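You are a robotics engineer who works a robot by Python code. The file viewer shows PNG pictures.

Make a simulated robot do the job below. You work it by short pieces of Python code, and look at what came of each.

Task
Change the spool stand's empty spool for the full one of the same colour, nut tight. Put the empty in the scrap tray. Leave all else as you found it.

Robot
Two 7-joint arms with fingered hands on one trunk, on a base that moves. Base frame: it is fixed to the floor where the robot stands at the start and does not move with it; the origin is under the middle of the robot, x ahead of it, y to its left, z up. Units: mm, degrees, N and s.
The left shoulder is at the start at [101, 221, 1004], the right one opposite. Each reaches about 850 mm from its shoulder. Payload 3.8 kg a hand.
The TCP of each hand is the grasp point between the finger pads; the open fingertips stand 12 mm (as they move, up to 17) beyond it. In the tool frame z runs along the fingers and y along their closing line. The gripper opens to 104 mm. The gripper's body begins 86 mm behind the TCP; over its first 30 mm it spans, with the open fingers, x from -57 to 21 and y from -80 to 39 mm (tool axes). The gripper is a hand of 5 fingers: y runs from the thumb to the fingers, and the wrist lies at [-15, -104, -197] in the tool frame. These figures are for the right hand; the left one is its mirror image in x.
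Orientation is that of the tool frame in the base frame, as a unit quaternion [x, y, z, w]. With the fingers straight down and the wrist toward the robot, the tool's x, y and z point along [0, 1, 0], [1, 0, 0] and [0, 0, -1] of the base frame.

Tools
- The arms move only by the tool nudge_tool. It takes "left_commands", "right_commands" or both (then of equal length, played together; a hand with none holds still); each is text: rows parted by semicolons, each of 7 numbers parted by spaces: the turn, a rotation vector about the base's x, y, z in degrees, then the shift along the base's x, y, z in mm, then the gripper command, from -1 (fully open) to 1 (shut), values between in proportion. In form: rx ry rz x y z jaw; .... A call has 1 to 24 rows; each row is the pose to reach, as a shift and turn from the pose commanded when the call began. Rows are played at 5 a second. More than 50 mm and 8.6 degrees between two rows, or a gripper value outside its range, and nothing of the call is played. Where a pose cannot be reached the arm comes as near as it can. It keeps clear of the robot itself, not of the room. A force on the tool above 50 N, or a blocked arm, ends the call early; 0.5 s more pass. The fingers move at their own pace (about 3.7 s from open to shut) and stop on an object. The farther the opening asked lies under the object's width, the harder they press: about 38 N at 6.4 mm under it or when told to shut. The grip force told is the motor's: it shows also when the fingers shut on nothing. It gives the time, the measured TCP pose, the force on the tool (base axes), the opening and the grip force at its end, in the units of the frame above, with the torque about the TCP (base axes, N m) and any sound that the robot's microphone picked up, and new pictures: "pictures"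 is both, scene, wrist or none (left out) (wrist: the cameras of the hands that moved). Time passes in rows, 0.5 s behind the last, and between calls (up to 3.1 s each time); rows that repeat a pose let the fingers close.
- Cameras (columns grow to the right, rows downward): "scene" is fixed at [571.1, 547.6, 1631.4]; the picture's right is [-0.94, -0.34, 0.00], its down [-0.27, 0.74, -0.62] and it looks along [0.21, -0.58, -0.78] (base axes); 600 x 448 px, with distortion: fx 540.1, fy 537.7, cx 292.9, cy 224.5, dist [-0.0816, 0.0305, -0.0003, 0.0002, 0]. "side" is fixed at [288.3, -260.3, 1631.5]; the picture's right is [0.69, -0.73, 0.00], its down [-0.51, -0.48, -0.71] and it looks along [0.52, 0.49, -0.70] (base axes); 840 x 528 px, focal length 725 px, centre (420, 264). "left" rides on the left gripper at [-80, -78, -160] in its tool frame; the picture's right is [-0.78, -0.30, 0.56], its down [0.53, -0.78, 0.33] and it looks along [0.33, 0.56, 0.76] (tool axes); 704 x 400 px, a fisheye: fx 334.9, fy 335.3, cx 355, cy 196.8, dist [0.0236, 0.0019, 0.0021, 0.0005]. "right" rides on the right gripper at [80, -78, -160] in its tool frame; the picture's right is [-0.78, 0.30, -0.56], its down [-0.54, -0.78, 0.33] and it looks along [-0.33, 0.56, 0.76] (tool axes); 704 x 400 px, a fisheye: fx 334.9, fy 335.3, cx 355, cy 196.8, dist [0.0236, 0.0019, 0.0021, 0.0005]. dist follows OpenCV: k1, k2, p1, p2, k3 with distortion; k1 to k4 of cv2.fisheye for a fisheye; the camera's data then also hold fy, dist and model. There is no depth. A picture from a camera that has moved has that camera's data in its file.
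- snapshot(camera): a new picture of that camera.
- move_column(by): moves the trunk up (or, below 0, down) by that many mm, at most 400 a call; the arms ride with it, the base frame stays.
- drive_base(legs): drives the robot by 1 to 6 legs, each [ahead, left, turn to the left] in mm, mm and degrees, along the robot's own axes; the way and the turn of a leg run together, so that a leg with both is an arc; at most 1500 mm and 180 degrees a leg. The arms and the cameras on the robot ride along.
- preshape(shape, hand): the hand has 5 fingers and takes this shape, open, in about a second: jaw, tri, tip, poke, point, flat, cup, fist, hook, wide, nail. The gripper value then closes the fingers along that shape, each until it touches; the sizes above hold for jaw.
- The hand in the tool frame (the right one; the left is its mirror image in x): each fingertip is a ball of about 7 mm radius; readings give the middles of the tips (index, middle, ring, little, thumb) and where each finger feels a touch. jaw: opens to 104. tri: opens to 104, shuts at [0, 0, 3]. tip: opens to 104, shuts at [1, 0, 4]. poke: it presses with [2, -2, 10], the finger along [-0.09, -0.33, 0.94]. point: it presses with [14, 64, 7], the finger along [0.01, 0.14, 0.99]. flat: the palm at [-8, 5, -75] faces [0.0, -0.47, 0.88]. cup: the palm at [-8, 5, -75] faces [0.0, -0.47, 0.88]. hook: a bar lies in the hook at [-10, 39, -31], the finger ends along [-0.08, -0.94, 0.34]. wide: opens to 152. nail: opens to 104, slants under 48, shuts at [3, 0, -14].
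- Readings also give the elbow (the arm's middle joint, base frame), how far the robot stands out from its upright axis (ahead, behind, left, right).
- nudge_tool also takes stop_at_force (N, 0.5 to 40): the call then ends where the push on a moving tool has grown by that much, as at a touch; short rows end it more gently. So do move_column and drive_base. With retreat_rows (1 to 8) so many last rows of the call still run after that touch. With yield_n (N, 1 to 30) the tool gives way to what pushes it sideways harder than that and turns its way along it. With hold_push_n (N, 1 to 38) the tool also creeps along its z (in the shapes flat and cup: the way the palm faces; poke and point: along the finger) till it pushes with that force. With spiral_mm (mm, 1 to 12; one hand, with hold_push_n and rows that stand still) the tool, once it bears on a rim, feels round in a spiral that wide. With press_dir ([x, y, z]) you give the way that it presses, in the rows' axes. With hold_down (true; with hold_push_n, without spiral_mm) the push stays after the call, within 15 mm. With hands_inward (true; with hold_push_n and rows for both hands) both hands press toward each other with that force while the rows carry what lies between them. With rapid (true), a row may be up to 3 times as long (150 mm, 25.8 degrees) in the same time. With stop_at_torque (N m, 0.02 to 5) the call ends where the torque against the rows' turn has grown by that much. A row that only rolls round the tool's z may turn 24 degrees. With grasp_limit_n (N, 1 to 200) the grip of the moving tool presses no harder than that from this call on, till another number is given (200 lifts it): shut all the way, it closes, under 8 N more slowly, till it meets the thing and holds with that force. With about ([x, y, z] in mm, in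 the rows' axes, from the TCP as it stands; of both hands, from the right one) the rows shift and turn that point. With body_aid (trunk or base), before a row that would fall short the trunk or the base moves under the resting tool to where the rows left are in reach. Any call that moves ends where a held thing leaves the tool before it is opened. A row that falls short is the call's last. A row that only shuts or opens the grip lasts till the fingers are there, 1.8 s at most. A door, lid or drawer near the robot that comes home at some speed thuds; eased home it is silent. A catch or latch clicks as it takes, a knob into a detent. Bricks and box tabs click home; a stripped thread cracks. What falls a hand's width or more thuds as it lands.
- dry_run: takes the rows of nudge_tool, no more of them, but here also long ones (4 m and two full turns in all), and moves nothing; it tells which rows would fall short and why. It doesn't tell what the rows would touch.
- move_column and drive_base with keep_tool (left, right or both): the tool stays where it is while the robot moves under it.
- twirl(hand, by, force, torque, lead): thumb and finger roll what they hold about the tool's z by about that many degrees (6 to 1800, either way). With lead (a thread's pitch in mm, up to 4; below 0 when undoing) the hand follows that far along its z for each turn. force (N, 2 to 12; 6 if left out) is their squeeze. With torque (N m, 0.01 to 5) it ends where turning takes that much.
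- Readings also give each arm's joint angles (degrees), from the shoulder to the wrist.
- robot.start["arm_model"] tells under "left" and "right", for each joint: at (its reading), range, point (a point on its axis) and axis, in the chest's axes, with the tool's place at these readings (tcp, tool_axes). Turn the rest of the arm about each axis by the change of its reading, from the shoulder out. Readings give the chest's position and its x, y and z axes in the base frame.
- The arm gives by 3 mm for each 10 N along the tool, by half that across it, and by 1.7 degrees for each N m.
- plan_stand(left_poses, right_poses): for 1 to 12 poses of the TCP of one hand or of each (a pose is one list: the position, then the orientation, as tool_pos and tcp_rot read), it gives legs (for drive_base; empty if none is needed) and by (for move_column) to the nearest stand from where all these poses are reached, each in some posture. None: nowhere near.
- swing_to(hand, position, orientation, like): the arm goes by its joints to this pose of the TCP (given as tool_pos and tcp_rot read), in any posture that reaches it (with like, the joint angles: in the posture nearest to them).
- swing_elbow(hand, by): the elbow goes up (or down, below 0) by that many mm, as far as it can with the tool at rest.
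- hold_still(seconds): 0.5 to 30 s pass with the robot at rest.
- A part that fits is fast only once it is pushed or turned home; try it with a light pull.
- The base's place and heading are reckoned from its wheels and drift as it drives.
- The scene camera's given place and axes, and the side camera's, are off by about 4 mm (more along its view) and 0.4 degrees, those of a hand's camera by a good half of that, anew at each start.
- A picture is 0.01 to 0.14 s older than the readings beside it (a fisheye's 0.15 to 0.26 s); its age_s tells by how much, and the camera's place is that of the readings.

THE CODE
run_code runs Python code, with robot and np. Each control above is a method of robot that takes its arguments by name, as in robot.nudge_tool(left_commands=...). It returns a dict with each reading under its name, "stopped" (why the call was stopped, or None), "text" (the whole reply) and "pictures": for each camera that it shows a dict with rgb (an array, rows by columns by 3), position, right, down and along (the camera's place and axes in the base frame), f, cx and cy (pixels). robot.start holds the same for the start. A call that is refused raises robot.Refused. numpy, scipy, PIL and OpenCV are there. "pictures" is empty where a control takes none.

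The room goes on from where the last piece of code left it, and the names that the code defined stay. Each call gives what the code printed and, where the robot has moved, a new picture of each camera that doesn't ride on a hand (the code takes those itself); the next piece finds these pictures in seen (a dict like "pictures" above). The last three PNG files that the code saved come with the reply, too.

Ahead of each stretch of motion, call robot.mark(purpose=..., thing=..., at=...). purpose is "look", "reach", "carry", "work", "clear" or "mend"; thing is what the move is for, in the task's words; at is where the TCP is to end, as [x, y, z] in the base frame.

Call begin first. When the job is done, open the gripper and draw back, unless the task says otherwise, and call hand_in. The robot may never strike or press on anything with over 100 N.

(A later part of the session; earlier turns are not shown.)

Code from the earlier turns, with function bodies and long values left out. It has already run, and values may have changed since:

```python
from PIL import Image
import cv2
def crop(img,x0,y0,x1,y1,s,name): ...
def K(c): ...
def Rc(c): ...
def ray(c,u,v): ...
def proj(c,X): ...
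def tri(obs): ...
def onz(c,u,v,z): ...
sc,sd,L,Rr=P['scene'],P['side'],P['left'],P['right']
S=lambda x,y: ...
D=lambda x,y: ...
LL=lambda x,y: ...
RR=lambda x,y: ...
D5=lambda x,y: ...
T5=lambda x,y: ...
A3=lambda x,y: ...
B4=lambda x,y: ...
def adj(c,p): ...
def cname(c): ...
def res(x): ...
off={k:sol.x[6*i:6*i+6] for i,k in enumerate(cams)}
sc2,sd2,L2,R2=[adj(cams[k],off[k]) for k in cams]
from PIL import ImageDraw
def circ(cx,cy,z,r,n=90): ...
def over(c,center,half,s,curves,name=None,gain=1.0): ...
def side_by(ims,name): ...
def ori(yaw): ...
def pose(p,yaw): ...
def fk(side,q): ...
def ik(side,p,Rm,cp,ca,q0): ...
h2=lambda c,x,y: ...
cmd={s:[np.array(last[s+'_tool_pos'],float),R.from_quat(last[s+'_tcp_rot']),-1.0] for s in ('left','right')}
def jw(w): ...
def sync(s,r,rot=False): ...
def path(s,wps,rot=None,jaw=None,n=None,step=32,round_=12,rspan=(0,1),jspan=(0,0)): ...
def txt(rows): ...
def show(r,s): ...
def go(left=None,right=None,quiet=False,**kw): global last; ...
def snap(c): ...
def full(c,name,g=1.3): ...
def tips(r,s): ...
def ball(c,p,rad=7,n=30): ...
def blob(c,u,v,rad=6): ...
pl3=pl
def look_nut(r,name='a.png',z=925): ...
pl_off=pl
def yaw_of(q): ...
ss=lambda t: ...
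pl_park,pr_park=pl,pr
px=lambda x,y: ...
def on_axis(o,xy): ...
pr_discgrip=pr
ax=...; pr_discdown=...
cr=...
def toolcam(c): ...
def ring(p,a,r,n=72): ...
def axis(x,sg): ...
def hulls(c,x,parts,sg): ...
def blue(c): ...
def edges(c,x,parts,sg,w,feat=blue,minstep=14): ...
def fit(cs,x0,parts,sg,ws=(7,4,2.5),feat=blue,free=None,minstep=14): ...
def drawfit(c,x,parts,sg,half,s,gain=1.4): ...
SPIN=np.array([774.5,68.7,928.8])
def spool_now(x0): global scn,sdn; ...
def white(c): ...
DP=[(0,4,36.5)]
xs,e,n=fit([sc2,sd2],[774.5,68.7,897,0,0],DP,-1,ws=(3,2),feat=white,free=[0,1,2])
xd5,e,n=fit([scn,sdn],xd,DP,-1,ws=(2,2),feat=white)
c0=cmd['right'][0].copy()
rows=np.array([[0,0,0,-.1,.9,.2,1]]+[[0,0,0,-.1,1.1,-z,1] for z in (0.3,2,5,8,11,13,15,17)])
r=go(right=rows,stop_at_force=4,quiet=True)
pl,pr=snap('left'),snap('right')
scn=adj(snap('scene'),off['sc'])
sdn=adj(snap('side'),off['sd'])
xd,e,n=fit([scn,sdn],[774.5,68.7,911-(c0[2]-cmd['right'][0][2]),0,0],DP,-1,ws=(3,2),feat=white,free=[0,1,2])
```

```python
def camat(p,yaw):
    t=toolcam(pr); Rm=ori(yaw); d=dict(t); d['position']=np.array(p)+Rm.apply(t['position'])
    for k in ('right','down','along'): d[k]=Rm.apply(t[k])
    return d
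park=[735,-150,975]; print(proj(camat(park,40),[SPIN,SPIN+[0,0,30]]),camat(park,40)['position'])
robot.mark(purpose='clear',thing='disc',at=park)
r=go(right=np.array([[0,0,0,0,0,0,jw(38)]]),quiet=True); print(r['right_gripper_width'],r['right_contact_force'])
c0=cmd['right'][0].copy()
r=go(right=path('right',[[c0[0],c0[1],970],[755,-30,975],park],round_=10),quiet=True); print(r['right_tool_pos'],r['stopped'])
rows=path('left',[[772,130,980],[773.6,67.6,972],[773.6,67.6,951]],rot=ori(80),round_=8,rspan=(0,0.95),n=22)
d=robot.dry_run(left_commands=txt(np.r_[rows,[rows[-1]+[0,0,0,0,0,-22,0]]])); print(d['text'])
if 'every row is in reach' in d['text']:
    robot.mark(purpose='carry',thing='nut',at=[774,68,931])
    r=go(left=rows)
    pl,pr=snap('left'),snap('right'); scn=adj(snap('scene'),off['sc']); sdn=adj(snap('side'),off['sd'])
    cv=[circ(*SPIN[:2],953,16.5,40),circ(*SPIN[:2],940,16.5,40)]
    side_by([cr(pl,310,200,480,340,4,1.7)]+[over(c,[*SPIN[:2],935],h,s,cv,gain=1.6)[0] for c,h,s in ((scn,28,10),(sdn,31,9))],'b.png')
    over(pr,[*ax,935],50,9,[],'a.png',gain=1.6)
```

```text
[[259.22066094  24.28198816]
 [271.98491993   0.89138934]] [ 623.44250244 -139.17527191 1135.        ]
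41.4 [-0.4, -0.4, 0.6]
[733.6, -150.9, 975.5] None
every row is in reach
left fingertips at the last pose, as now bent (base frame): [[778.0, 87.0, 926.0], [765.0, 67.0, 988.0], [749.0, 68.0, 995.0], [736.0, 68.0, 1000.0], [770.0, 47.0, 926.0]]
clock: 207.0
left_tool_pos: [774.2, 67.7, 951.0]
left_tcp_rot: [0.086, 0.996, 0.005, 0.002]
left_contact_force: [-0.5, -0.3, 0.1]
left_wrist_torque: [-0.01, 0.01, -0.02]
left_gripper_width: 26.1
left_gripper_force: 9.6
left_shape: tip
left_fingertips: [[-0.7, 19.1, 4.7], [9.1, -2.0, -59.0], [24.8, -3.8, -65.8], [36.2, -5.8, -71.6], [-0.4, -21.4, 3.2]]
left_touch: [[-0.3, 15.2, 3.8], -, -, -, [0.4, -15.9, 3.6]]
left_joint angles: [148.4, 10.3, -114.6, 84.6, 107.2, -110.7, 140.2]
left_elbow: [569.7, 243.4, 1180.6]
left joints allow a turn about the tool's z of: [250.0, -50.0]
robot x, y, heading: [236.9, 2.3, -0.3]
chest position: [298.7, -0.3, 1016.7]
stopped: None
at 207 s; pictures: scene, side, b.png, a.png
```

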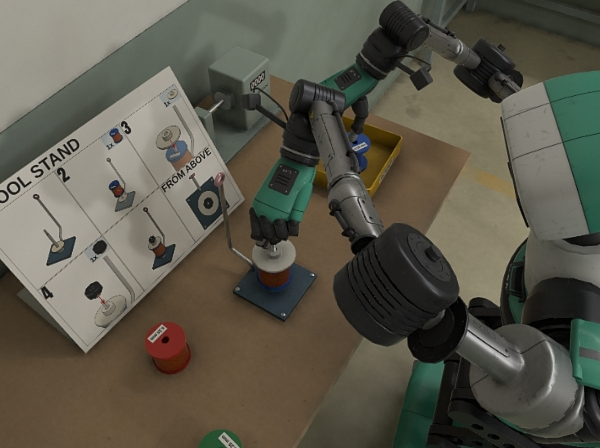

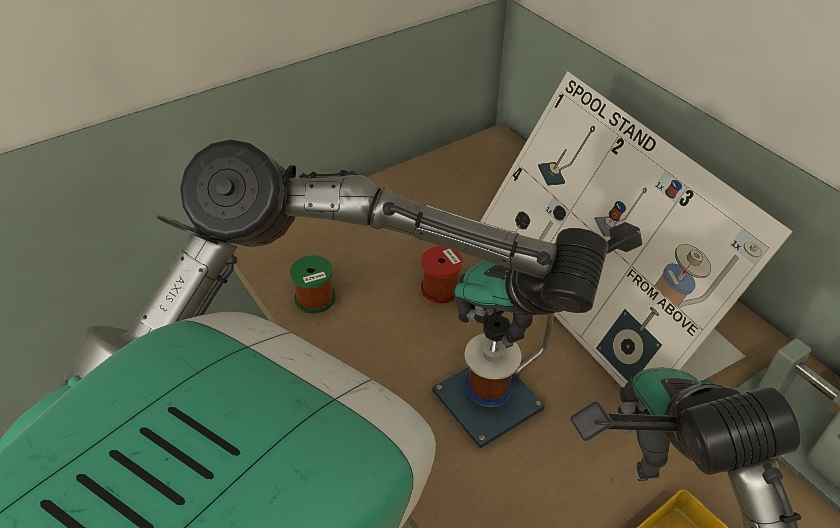

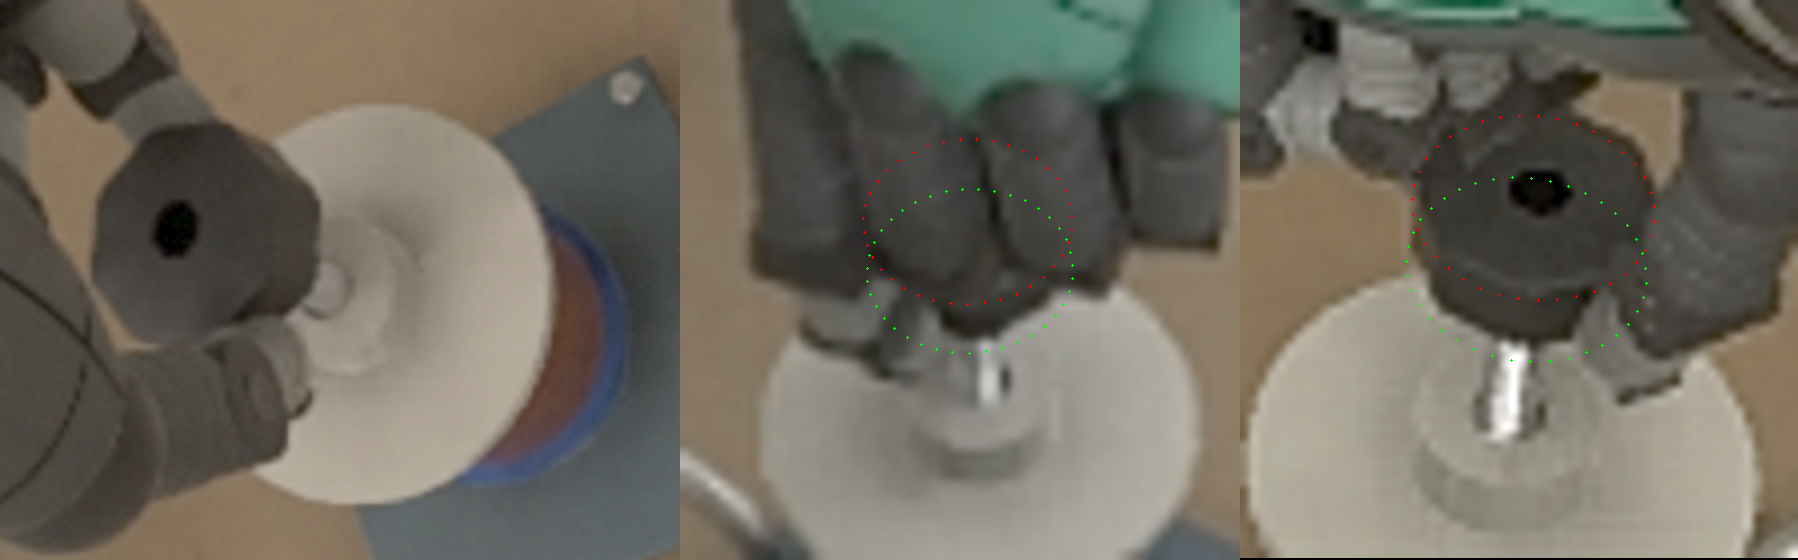

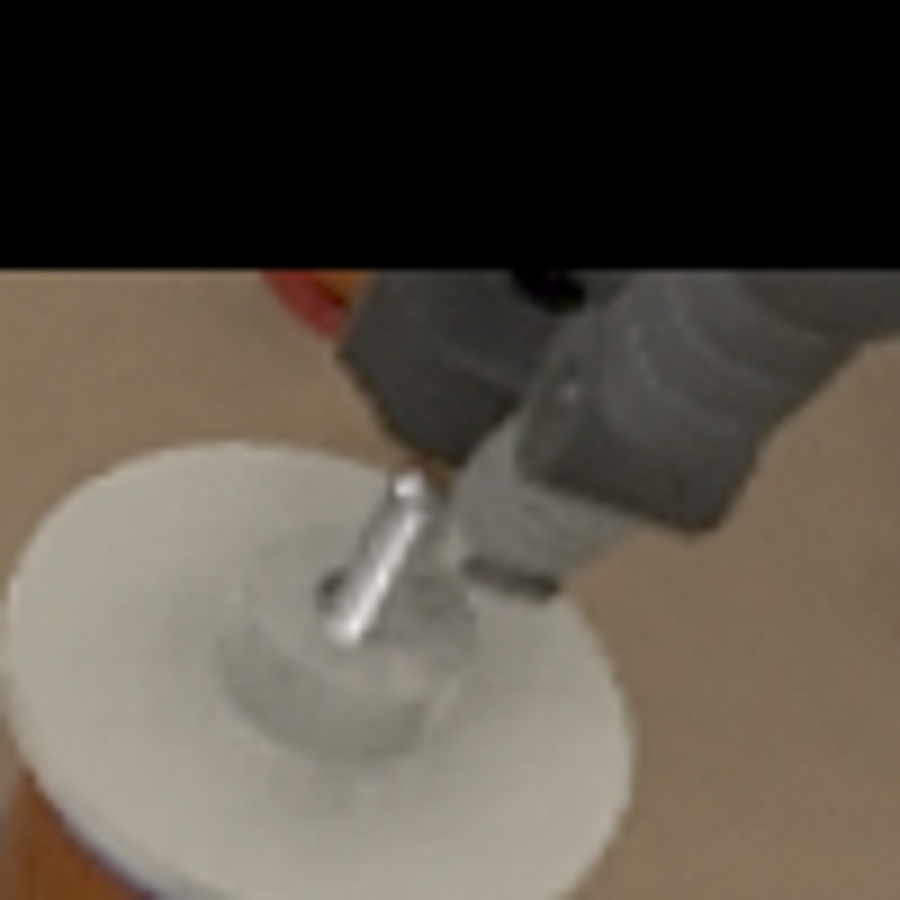

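```python
Dc=np.array([774.6,68.8,898.0])
def anchor(c):
    x,e,n=fit([c],[774,68,899,0,0],DP,-1,ws=(7,3,2),feat=white,free=[0,1,2]); d=dict(c); d['position']=c['position']+Dc-x[:3]; print('  anchor',x[:3].round(1),round(e,2),n); return d
def dark(c,u,v,rad):
    g=c['rgb'].astype(float).mean(2);u0,v0=int(round(u)),int(round(v));w=g[max(v0-rad,0):v0+rad+1,u0-rad:u0+rad+1]
    th=(w.min()+np.percentile(w,80))/2;m=np.clip((th-w)/6+.5,0,1);yy,xx=np.mgrid[max(v0-rad,0):v0+rad+1,u0-rad:u0+rad+1]
    return c,(m*xx).sum()/m.sum(),(m*yy).sum()/m.sum()
xd,e,n=fit([scn,sdn],[774.5,68.7,898,0,0],DP,-1,ws=(3,2),feat=white,free=[0,1,2]); print('disc',xd.round(2)); Dc=xd[:3]+[.1,.05,0]
la,ra=anchor(pl),anchor(pr)
x0,y0_,s=over(sdn,[*SPIN[:2],935],31,9,[])[1]; osd=dark(sdn,x0+(1540-1240)/9,y0_+191/9,5)
ol=dark(la,310+176/4,200+228/4,10)
x0,y0_,s=over(pr,[*ax,935],50,9,[])[1]; orr=(ra,x0+549/9-.45,y0_+285/9-.45)
print(osd[1:],ol[1:]); print(tri([osd,ol]),tri([ol,orr]),tri([osd,ol,orr]))
print('hub hole in left',onz(la,310+322.5/4-.5,200+288.5/4-.5,909.5))
Dsave=Dc; Dc=np.array([774.45,68.65,898.1]); lo=anchor(pl_off); Dc=Dsave
o=dark(lo,310+309/7,205+368/7,10); print('when off', [onz(*o,z) for z in (937,939,941)])
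print('now', [onz(*ol,z) for z in (953,955,957)])
```

```text
disc [774.17  68.56 898.15   0.     0.  ]
  anchor [771.4  68.  897.5] 0.25 [52]
  anchor [771.8  66.2 901. ] 0.22 [68]
(np.float64(496.8112244897959), np.float64(323.8724489795918)) (np.float64(353.45443143812713), np.float64(256.6665969899666))
(array([775.4,  69. , 955.6]), [0.3, 0.3]) (array([775.8,  68.8, 956.5]), [0.0, 0.0]) (array([775.6,  68.8, 956.1]), [0.6, 0.2, 0.4])
hub hole in left [774.3  68.9 909.5]
  anchor [771.2  66.7 898.8] 0.22 [47]
when off [array([773.4,  69.4, 937. ]), array([774.8,  68.9, 939. ]), array([776.2,  68.5, 941. ])]
now [array([774.3,  71. , 953. ]), array([775.1,  69.8, 955. ]), array([776. ,  68.5, 957. ])]
at 207 s; pictures: none, as the robot has not moved
```

```python
c0=cmd['left'][0].copy()
rows=np.array([[0,0,0,-.8,-.1,-2.5,1]]+[[0,0,0,-1.0,-.15,-z,1] for z in (5.5,8,10,12,14,16,18,19.5,21,22.5,24,25.5)])
r=go(left=rows,stop_at_force=2.5)
cmd['left'][0][:2]=c0[:2]+[-1,-.15]
def nut_now(zg):
    global pl,pr,scn,sdn
    pl,pr=snap('left'),snap('right'); scn=adj(snap('scene'),off['sc']); sdn=adj(snap('side'),off['sd'])
    la=anchor(pl); g=[*SPIN[:2],zg]
    osd=dark(sdn,*proj(sdn,g)[0],5); ol=dark(la,*proj(la,g)[0],11); print(ol[1:],tri([osd,ol]))
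    cv=[circ(*SPIN[:2],zg,16.5,40)]
    side_by([cr(pl,310,200,480,340,4,1.7),over(sdn,[*SPIN[:2],925],31,9,cv,gain=1.6)[0],cr(pr,205,0,305,80,7,1.6)],'b.png')
nut_now(r['left_tool_pos'][2]+5)
```

```text
clock: 209.8
left_tool_pos: [773.9, 68.6, 929.8]
left_tcp_rot: [0.086, 0.996, 0.007, 0.004]
left_contact_force: [1.7, 0.3, -0.1]
left_wrist_torque: [0.06, 0.0, 0.0]
left_gripper_width: 26.6
left_gripper_force: 9.8
left_shape: tip
left_fingertips: [[-1.5, 18.2, 4.1], [9.1, -2.0, -59.0], [24.8, -3.8, -65.8], [36.2, -5.8, -71.6], [-0.4, -21.4, 3.2]]
left_touch: [[0.4, 15.3, 4.0], -, -, -, [-1.2, -14.1, 3.3]]
left_joint angles: [146.7, 10.8, -115.1, 86.8, 106.3, -109.1, 142.5]
left_elbow: [574.3, 249.6, 1174.5]
left joints allow a turn about the tool's z of: [280.0, -50.0]
robot x, y, heading: [236.9, 2.3, -0.3]
chest position: [299.0, -0.3, 1016.6]
stopped in row 11 (left hand): the force on the tool changed by as much as was asked; the commanded pose now lies on the row's line, as far along as the tool got
stopped: stopped in row 11 (left hand): the force on the tool changed by as much as was asked; the commanded pose now lies on the row's line, as far along as the tool got
  anchor [772.   68.2 896.7] 0.19 [50]
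(np.float64(353.36993464052284), np.float64(255.5450980392157)) (array([774.6,  69. , 934.8]), [0.2, 0.2])
at 210 s; pictures: scene, side, b.png
```

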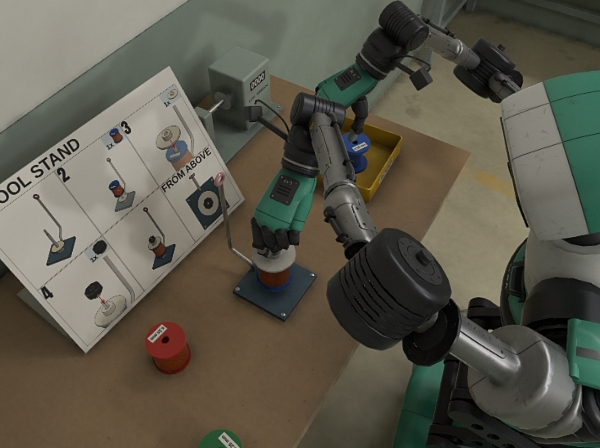

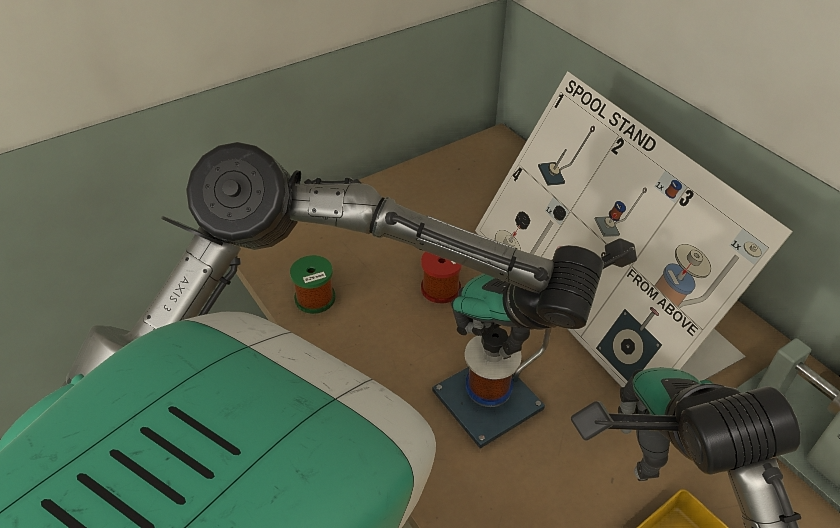

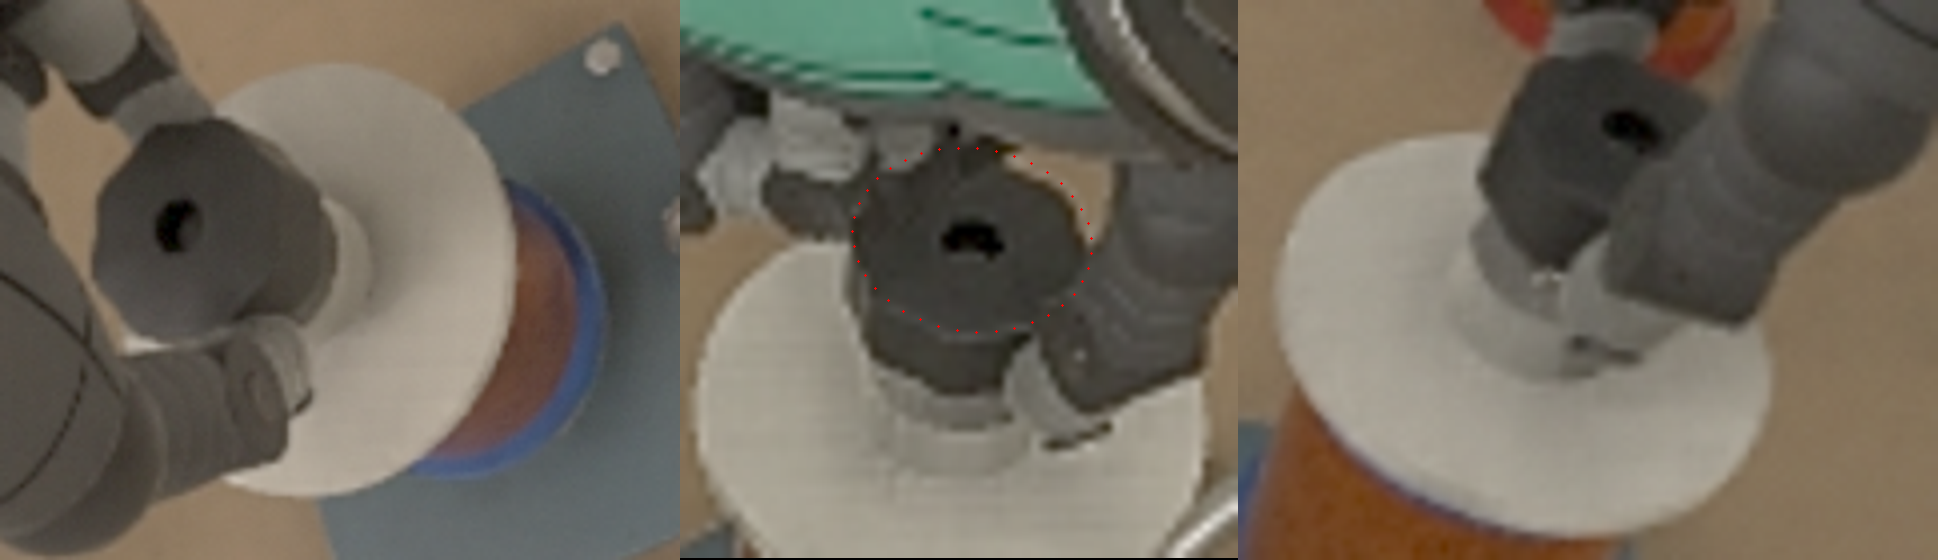

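```python
robot.mark(purpose='work',thing='nut',at=[774,68,924])
r=robot.twirl(hand='left',by=1800,force=8,lead=1.25,torque=0.2); last=r
show(r,'left'); print(r['stopped'],yaw_of(r['left_tcp_rot']))
nut_now(931)
```

```text
clock: 269.1
left_tool_pos: [772.8, 67.3, 926.8]
left_tcp_rot: [0.086, 0.996, 0.006, 0.002]
left_contact_force: [0.1, -0.3, -0.5]
left_wrist_torque: [0.01, -0.01, 0.01]
left_gripper_width: 31.9
left_gripper_force: 0.1
left_shape: tip
left_fingertips: [[-7.9, 22.7, 4.2], [8.7, -2.5, -50.6], [24.8, -5.8, -59.1], [36.7, -6.9, -66.4], [6.3, -22.6, 3.4]]
left_joint angles: [146.4, 10.8, -115.1, 87.2, 106.1, -108.9, 142.9]
left_elbow: [575.0, 248.9, 1172.8]
robot x, y, heading: [236.9, 2.3, -0.3]
chest position: [298.6, -0.3, 1016.7]
fingers rolled: 1193.0
strokes: 30
None 80.13106926266859
  anchor [771.4  68.2 898.7] 0.24 [47]
(np.float64(354.9264859228363), np.float64(252.78362877997915)) (array([775. ,  69.6, 930.6]), [0.6, 0.6])
at 269 s; pictures: scene, side, b.png
```

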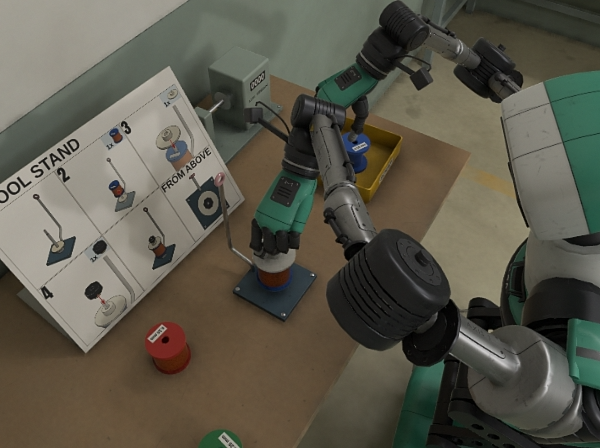

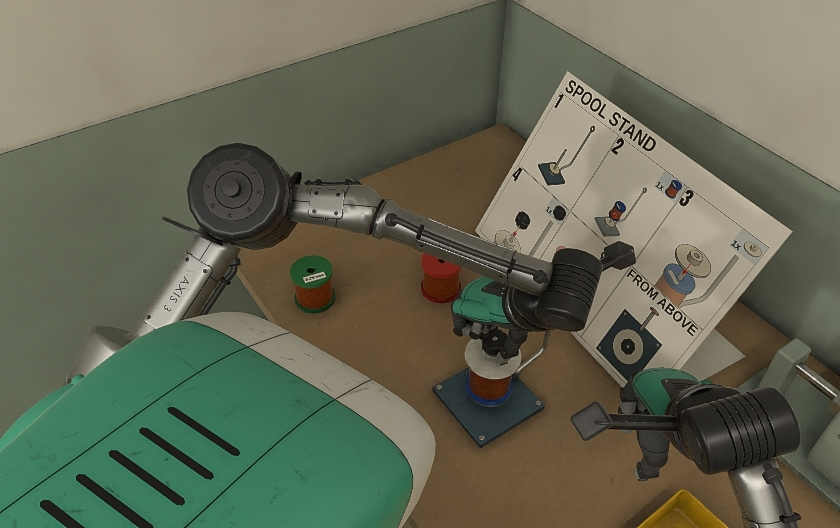

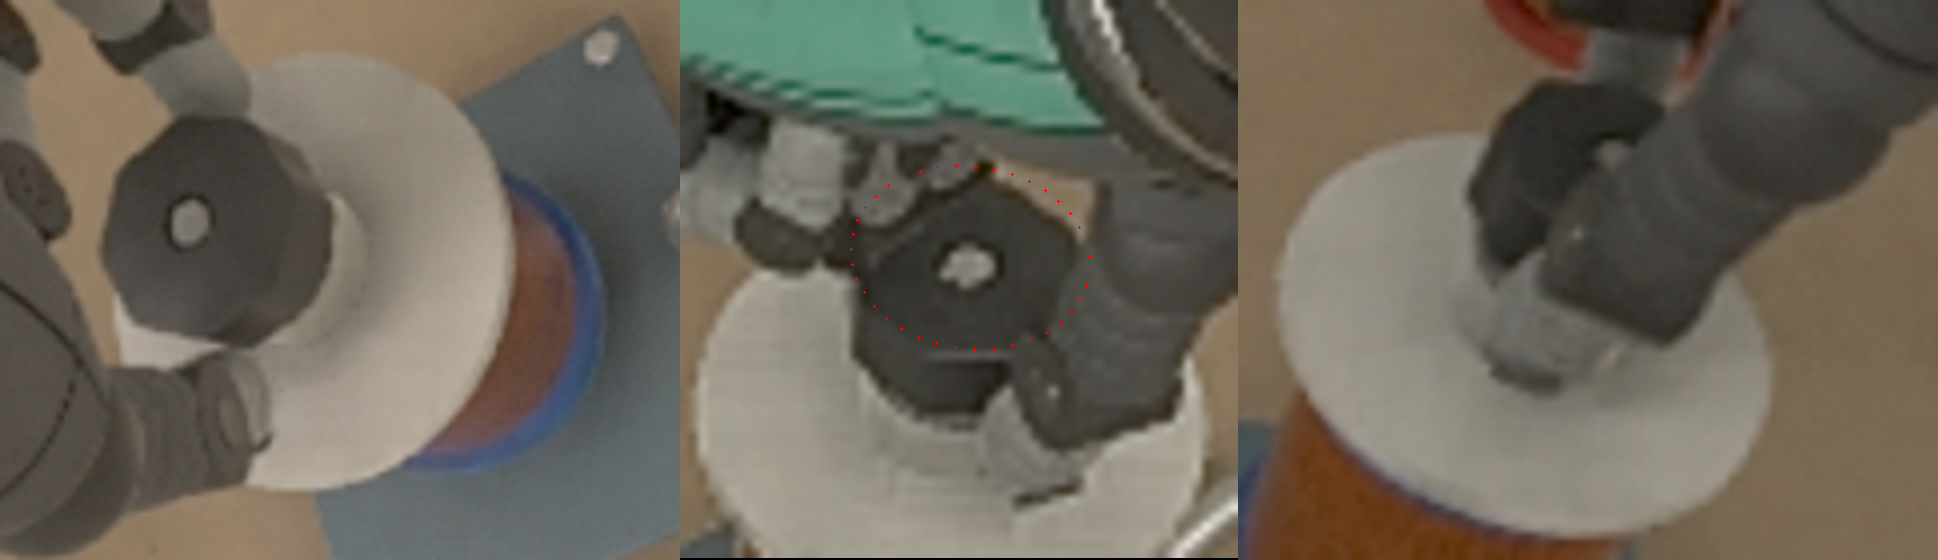

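```python
r=robot.twirl(hand='left',by=900,force=8,lead=1.25,torque=0.4); last=r
show(r,'left'); print(r['stopped'],yaw_of(r['left_tcp_rot']))
nut_now(928)
```

```text
clock: 336.4
left_tool_pos: [773.8, 85.1, 927.2]
left_tcp_rot: [0.888, -0.459, 0.007, 0.003]
left_contact_force: [-0.3, 0.3, -0.3]
left_mean force: [-0.52, 1.87, -0.52]
left_wrist_torque: [0.0, -0.01, 0.02]
left_gripper_width: 60.0
left_gripper_force: 0.0
left_shape: tip
left_fingertips: [[-0.6, 37.7, 3.8], [8.9, -4.4, -47.6], [24.7, -6.9, -56.0], [36.7, -7.7, -60.5], [0.0, -38.3, 3.4]]
left_joint angles: [107.4, 24.3, -65.1, 67.3, 119.2, -114.8, -87.5]
left_elbow: [615.7, 314.8, 1008.7]
robot x, y, heading: [236.9, 2.3, -0.3]
chest position: [298.6, -0.3, 1016.7]
fingers rolled: 663.0
strokes: 16
None -144.66767332407832
  anchor [773.2  63.9 898.3] 0.2 [35]
(np.float64(336.37966163361835), np.float64(256.9235946880117)) (array([774.7,  67.3, 924.2]), [0.0, 0.0])
at 336 s; pictures: scene, side, b.png
```

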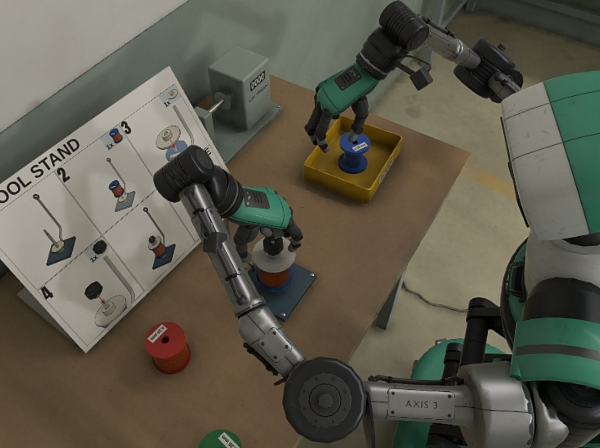

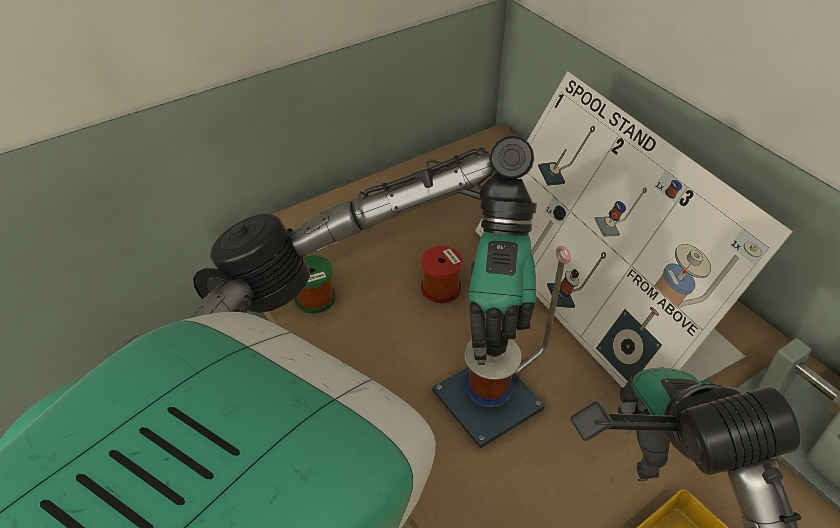

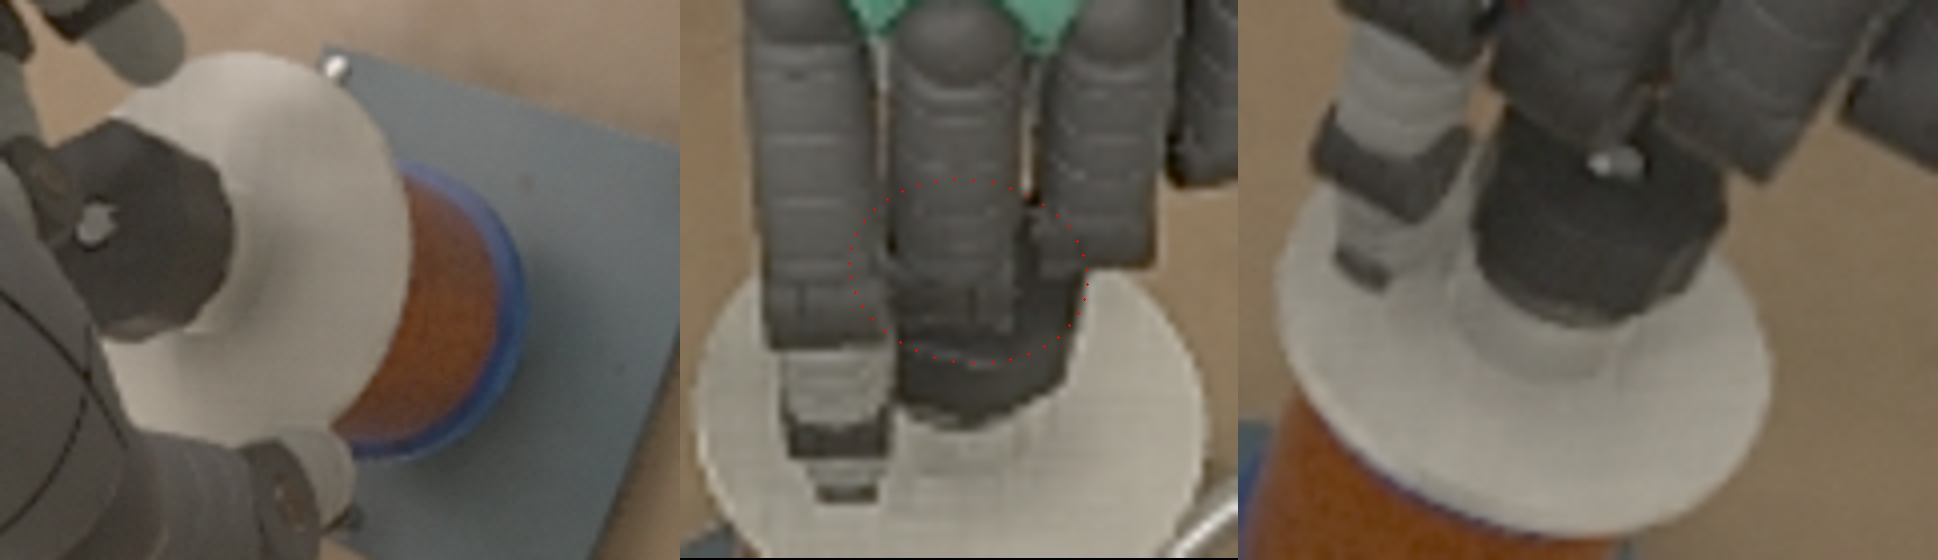

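```python
print([l for l in r['text'].split('\n') if not l.startswith(('left_','right_'))])
def topdown(c,z,half=26,s=12,g=1.8):
    n=2*half*s; yy,xx=np.mgrid[0:n,0:n]; X=np.c_[SPIN[0]+(xx.ravel()-n/2)/s,SPIN[1]-(yy.ravel()-n/2)/s,np.full(n*n,z)]
    p=proj(c,X).astype(np.float32); im=cv2.remap(np.clip(255*(c['rgb']/255.)**(1/g),0,255).astype(np.uint8),p[:,0].reshape(n,n),p[:,1].reshape(n,n),cv2.INTER_CUBIC)
    im=Image.fromarray(im); d=ImageDraw.Draw(im)
    for a in range(0,360,15):
        q=n/2+s*np.outer([17.5,19 if a%45 else 22],[np.cos(np.radians(a)),-np.sin(np.radians(a))]); d.line(list(q.ravel()),fill='red')
    return im
def tipanchor(c,u,v):
    d=dict(c); x=anchor(c); d['position']=x['position']+SPIN-onz(x,u,v,SPIN[2]); return d
la=tipanchor(pl,310+94/4-.4,200+224/4-.4)
x0,y0_,s=over(pl3,[772.2,68.7,925],75,6,[])[1]; l3=tipanchor(pl3,x0+421/6-.4,y0_+421/6-.4)
side_by([topdown(l3,927),topdown(la,927),topdown(anchor(pr),927)],'b.png')
dif=np.abs(sdn['rgb'].astype(int)-sd['rgb'].astype(int)).max(2)
side_by([cr(sd,420,200,620,460,3),cr(sdn,420,200,620,460,3),Image.fromarray(np.clip(dif[200:460,420:620]*3,0,255).astype(np.uint8)).resize((600,780)).convert('RGB')],'a.png')
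```

```text
['clock: 336.4', 'trunk travel left (down, up): [-101.0, 355.0]', 'robot x, y, heading: [236.9, 2.3, -0.3]', 'stands out: [693.0, 360.0, 395.0, 530.0]', 'chest position: [298.6, -0.3, 1016.7]', 'chest axes: [[0.9467, -0.0052, -0.3222], [0.0055, 1.0, 0.0], [0.3222, -0.0018, 0.9467]]', 'fingers rolled: 663.0', 'strokes: 16']
  anchor [773.2  63.9 898.3] 0.2 [35]
  anchor [775.   68.1 896.8] 0.21 [47]
  anchor [771.6  66.3 900.9] 0.22 [52]
at 336 s; pictures: b.png, a.png
```

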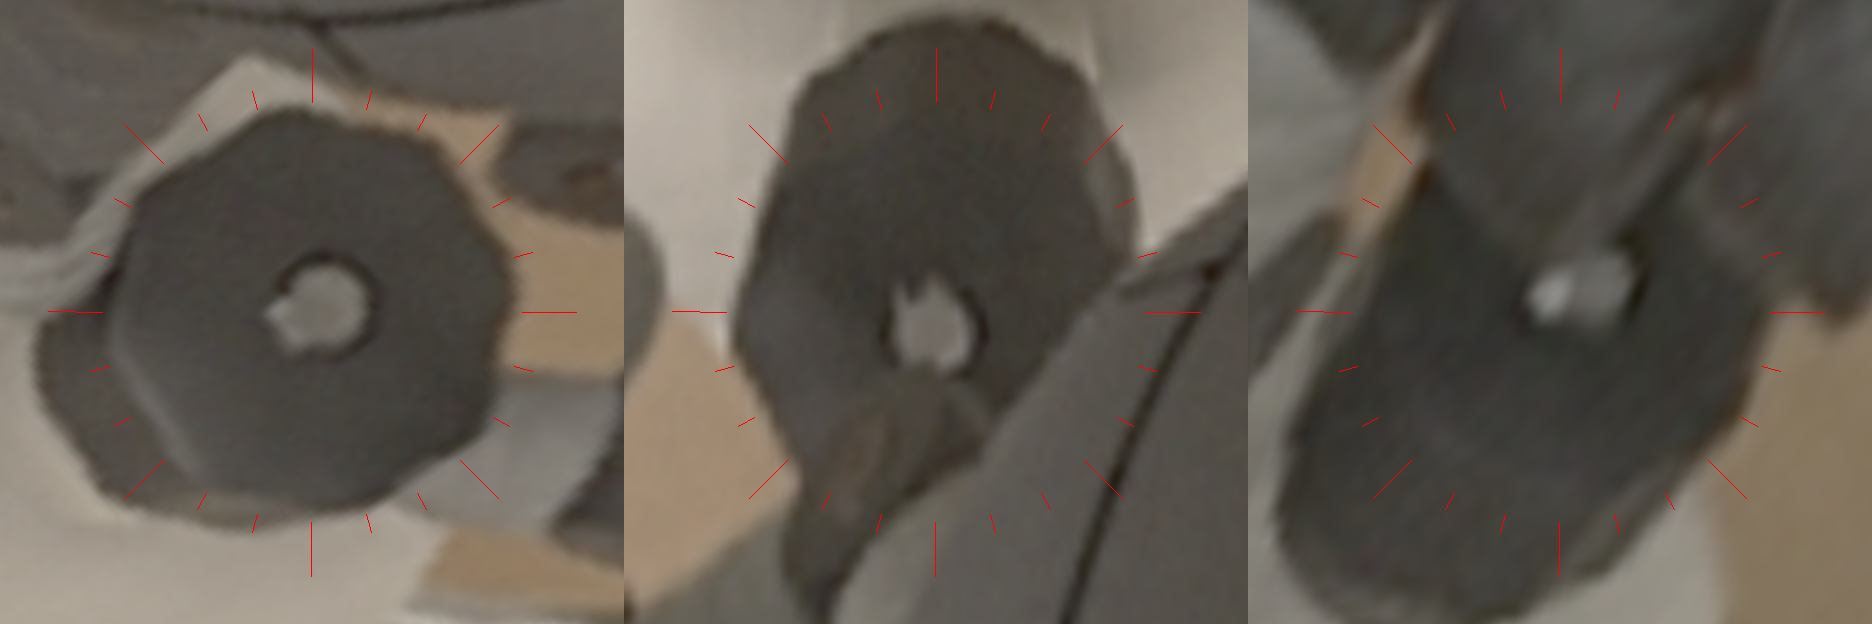

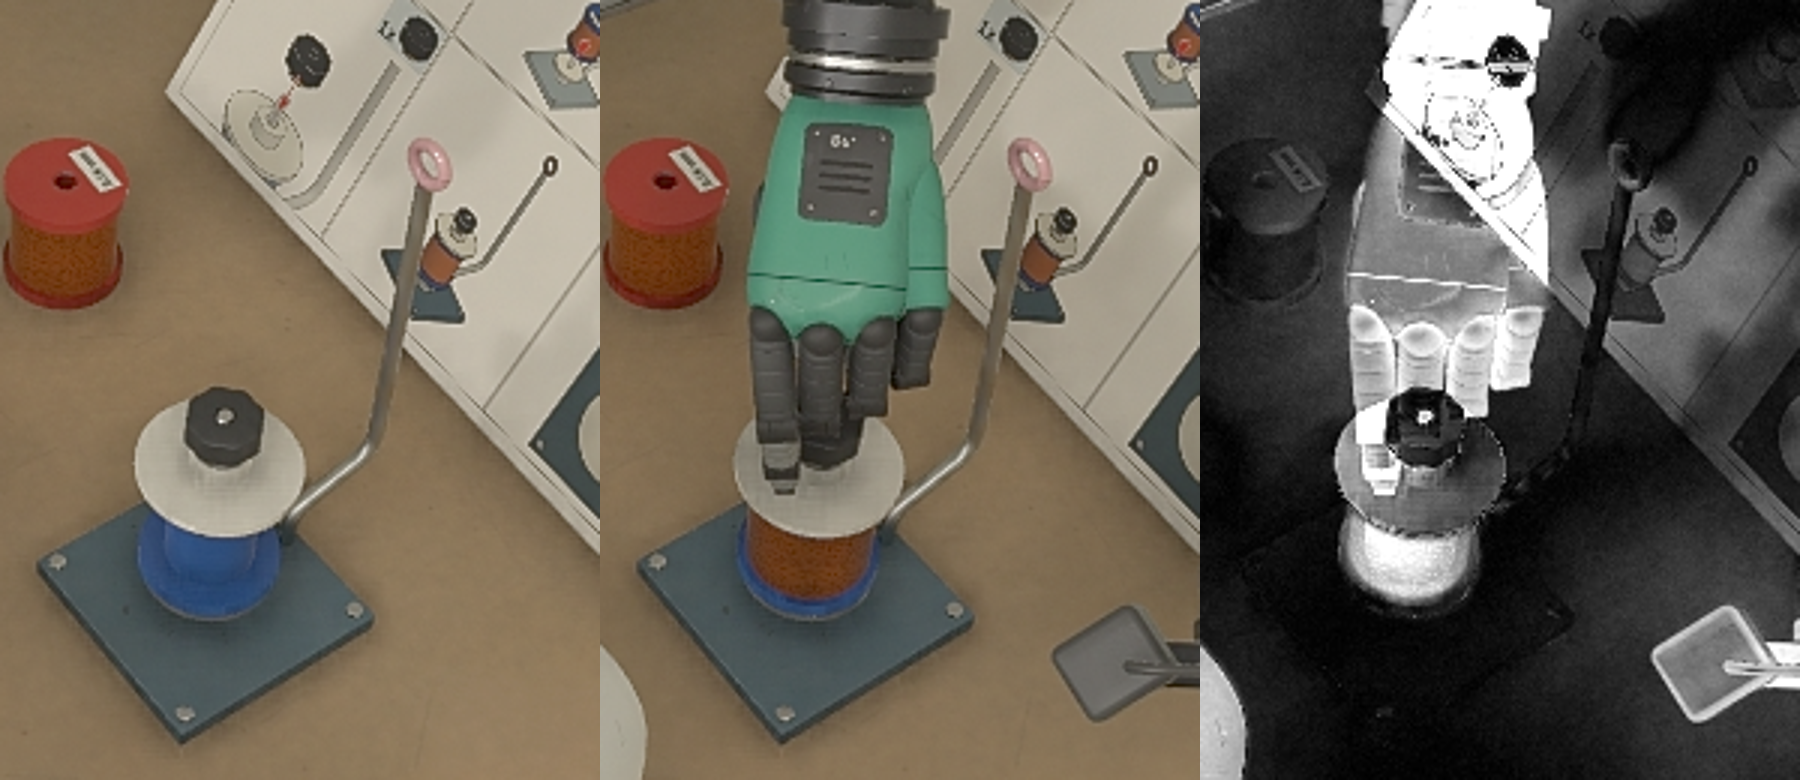

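```python
d=robot.dry_run(left_commands='0 0 0 0 0 0 %.3f'%jw(60)); print(d['text']); print(tips(r,'left').round(1))
d=robot.dry_run(left_commands='0 0 127 0 0 0 %.3f'%jw(60)); print(d['text'])
print((np.array(r['left_tool_pos'])+ori(-17.67).apply(np.array(r['left_fingertips']))).round(1))
```

```text
every row is in reach
left fingertips at the last pose, as now bent (base frame): [[743.0, 64.0, 924.0], [781.0, 81.0, 976.0], [793.0, 69.0, 985.0], [801.0, 60.0, 990.0], [804.0, 107.0, 925.0]]
[[742.7  63.7 923.3]
 [782.1  80.9 974.9]
 [793.2  69.6 983.6]
 [800.7  60.3 988.3]
 [805.1 107.2 923.8]]
every row is in reach
left fingertips at the last pose, as now bent (base frame): [[809.0, 74.0, 924.0], [772.0, 94.0, 976.0], [774.0, 110.0, 985.0], [777.0, 122.0, 990.0], [737.0, 97.0, 925.0]]
[[809.5  73.1 923.4]
 [772.3  94.9 974.8]
 [774.7 110.7 983.2]
 [777.6 122.4 987.7]
 [737.3  96.7 923.8]]
at 336 s; pictures: scene, side
```

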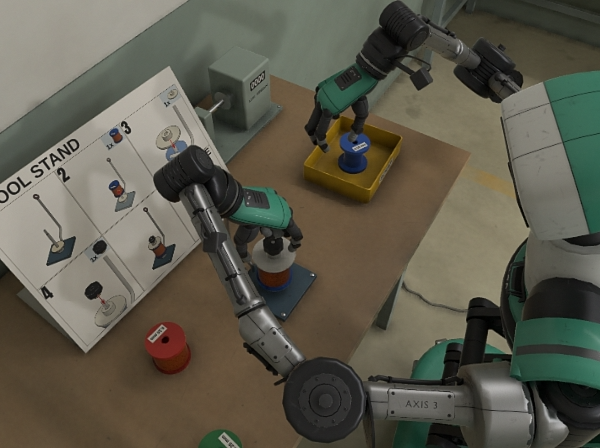

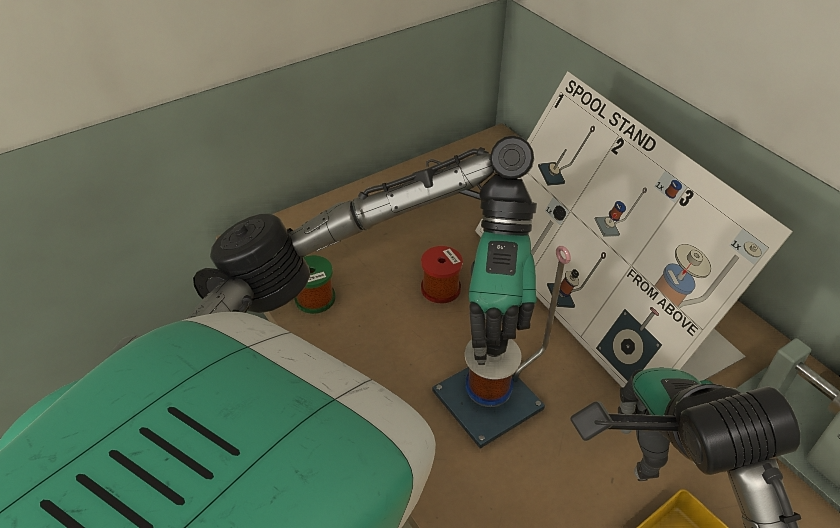

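```python
cmd['left']=[np.array([773.5,85.3,928.]),ori(-144.7),jw(60)]
sh=np.array([773.,67.8,925.])-cmd['left'][0]
rows=[[0,0,a,*(sh*f),jw(60)] for a,f in ((4,.15),(11,.4),(19,.68),(27,.9),(35,1))]+[[0,0,a,*sh,jw(44)] for a in (50,70,90,107,120,127.2)]
robot.mark(purpose='reach',thing='nut',at=[773,68,925])
try: r=go(left=np.array(rows))
except robot.Refused as e:
    print('refused',e); rows=rows[:5]+[[0,0,a,*sh,jw(44)] for a in np.linspace(35,127.2,12)[1:]]; r=go(left=np.array(rows))
pl,pr=snap('left'),snap('right'); sdn=adj(snap('side'),off['sd'])
la=anchor(pl); o=blob(la,*proj(la,SPIN)[0],9); o3=blob(l3,*proj(l3,SPIN)[0],9); print(o[1:],o3[1:])
la=tipanchor(pl,*o[1:]); l3=tipanchor(pl3,*o3[1:]); la_before=la
side_by([topdown(l3,927),topdown(la,927)],'b.png')
side_by([cr(pl3,300,190,440,330,4,1.7),cr(pl,300,190,440,330,4,1.7),over(sdn,[*SPIN[:2],925],31,9,[],gain=1.6)[0]],'a.png')
```

```text
clock: 339.2
left_tool_pos: [773.4, 66.4, 924.7]
left_tcp_rot: [0.808, 0.59, 0.006, -0.004]
left_contact_force: [-0.7, 0.0, 0.2]
left_wrist_torque: [0.03, 0.01, 0.02]
left_gripper_width: 44.3
left_gripper_force: 0.1
left_shape: tip
left_fingertips: [[0.1, 28.9, 4.1], [8.7, -3.7, -47.5], [25.3, -7.4, -55.4], [35.4, -8.3, -62.4], [0.2, -29.8, 2.2]]
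left_joint angles: [118.5, 45.7, -79.3, 116.6, 73.5, -81.4, 54.3]
left_elbow: [560.4, 407.6, 1046.4]
left joints allow a turn about the tool's z of: [190.0, -150.0]
robot x, y, heading: [236.9, 2.3, -0.3]
chest position: [297.5, -0.9, 1014.8]
stopped: None
  anchor [775.1  68.7 897.7] 0.24 [49]
(np.float64(353.00518246599006), np.float64(257.07363420427555)) (np.float64(353.7157833430402), np.float64(254.19044845661037))
  anchor [775.1  68.7 897.7] 0.24 [49]
  anchor [775.   68.1 896.8] 0.21 [47]
at 339 s; pictures: scene, side, b.png, a.png
```

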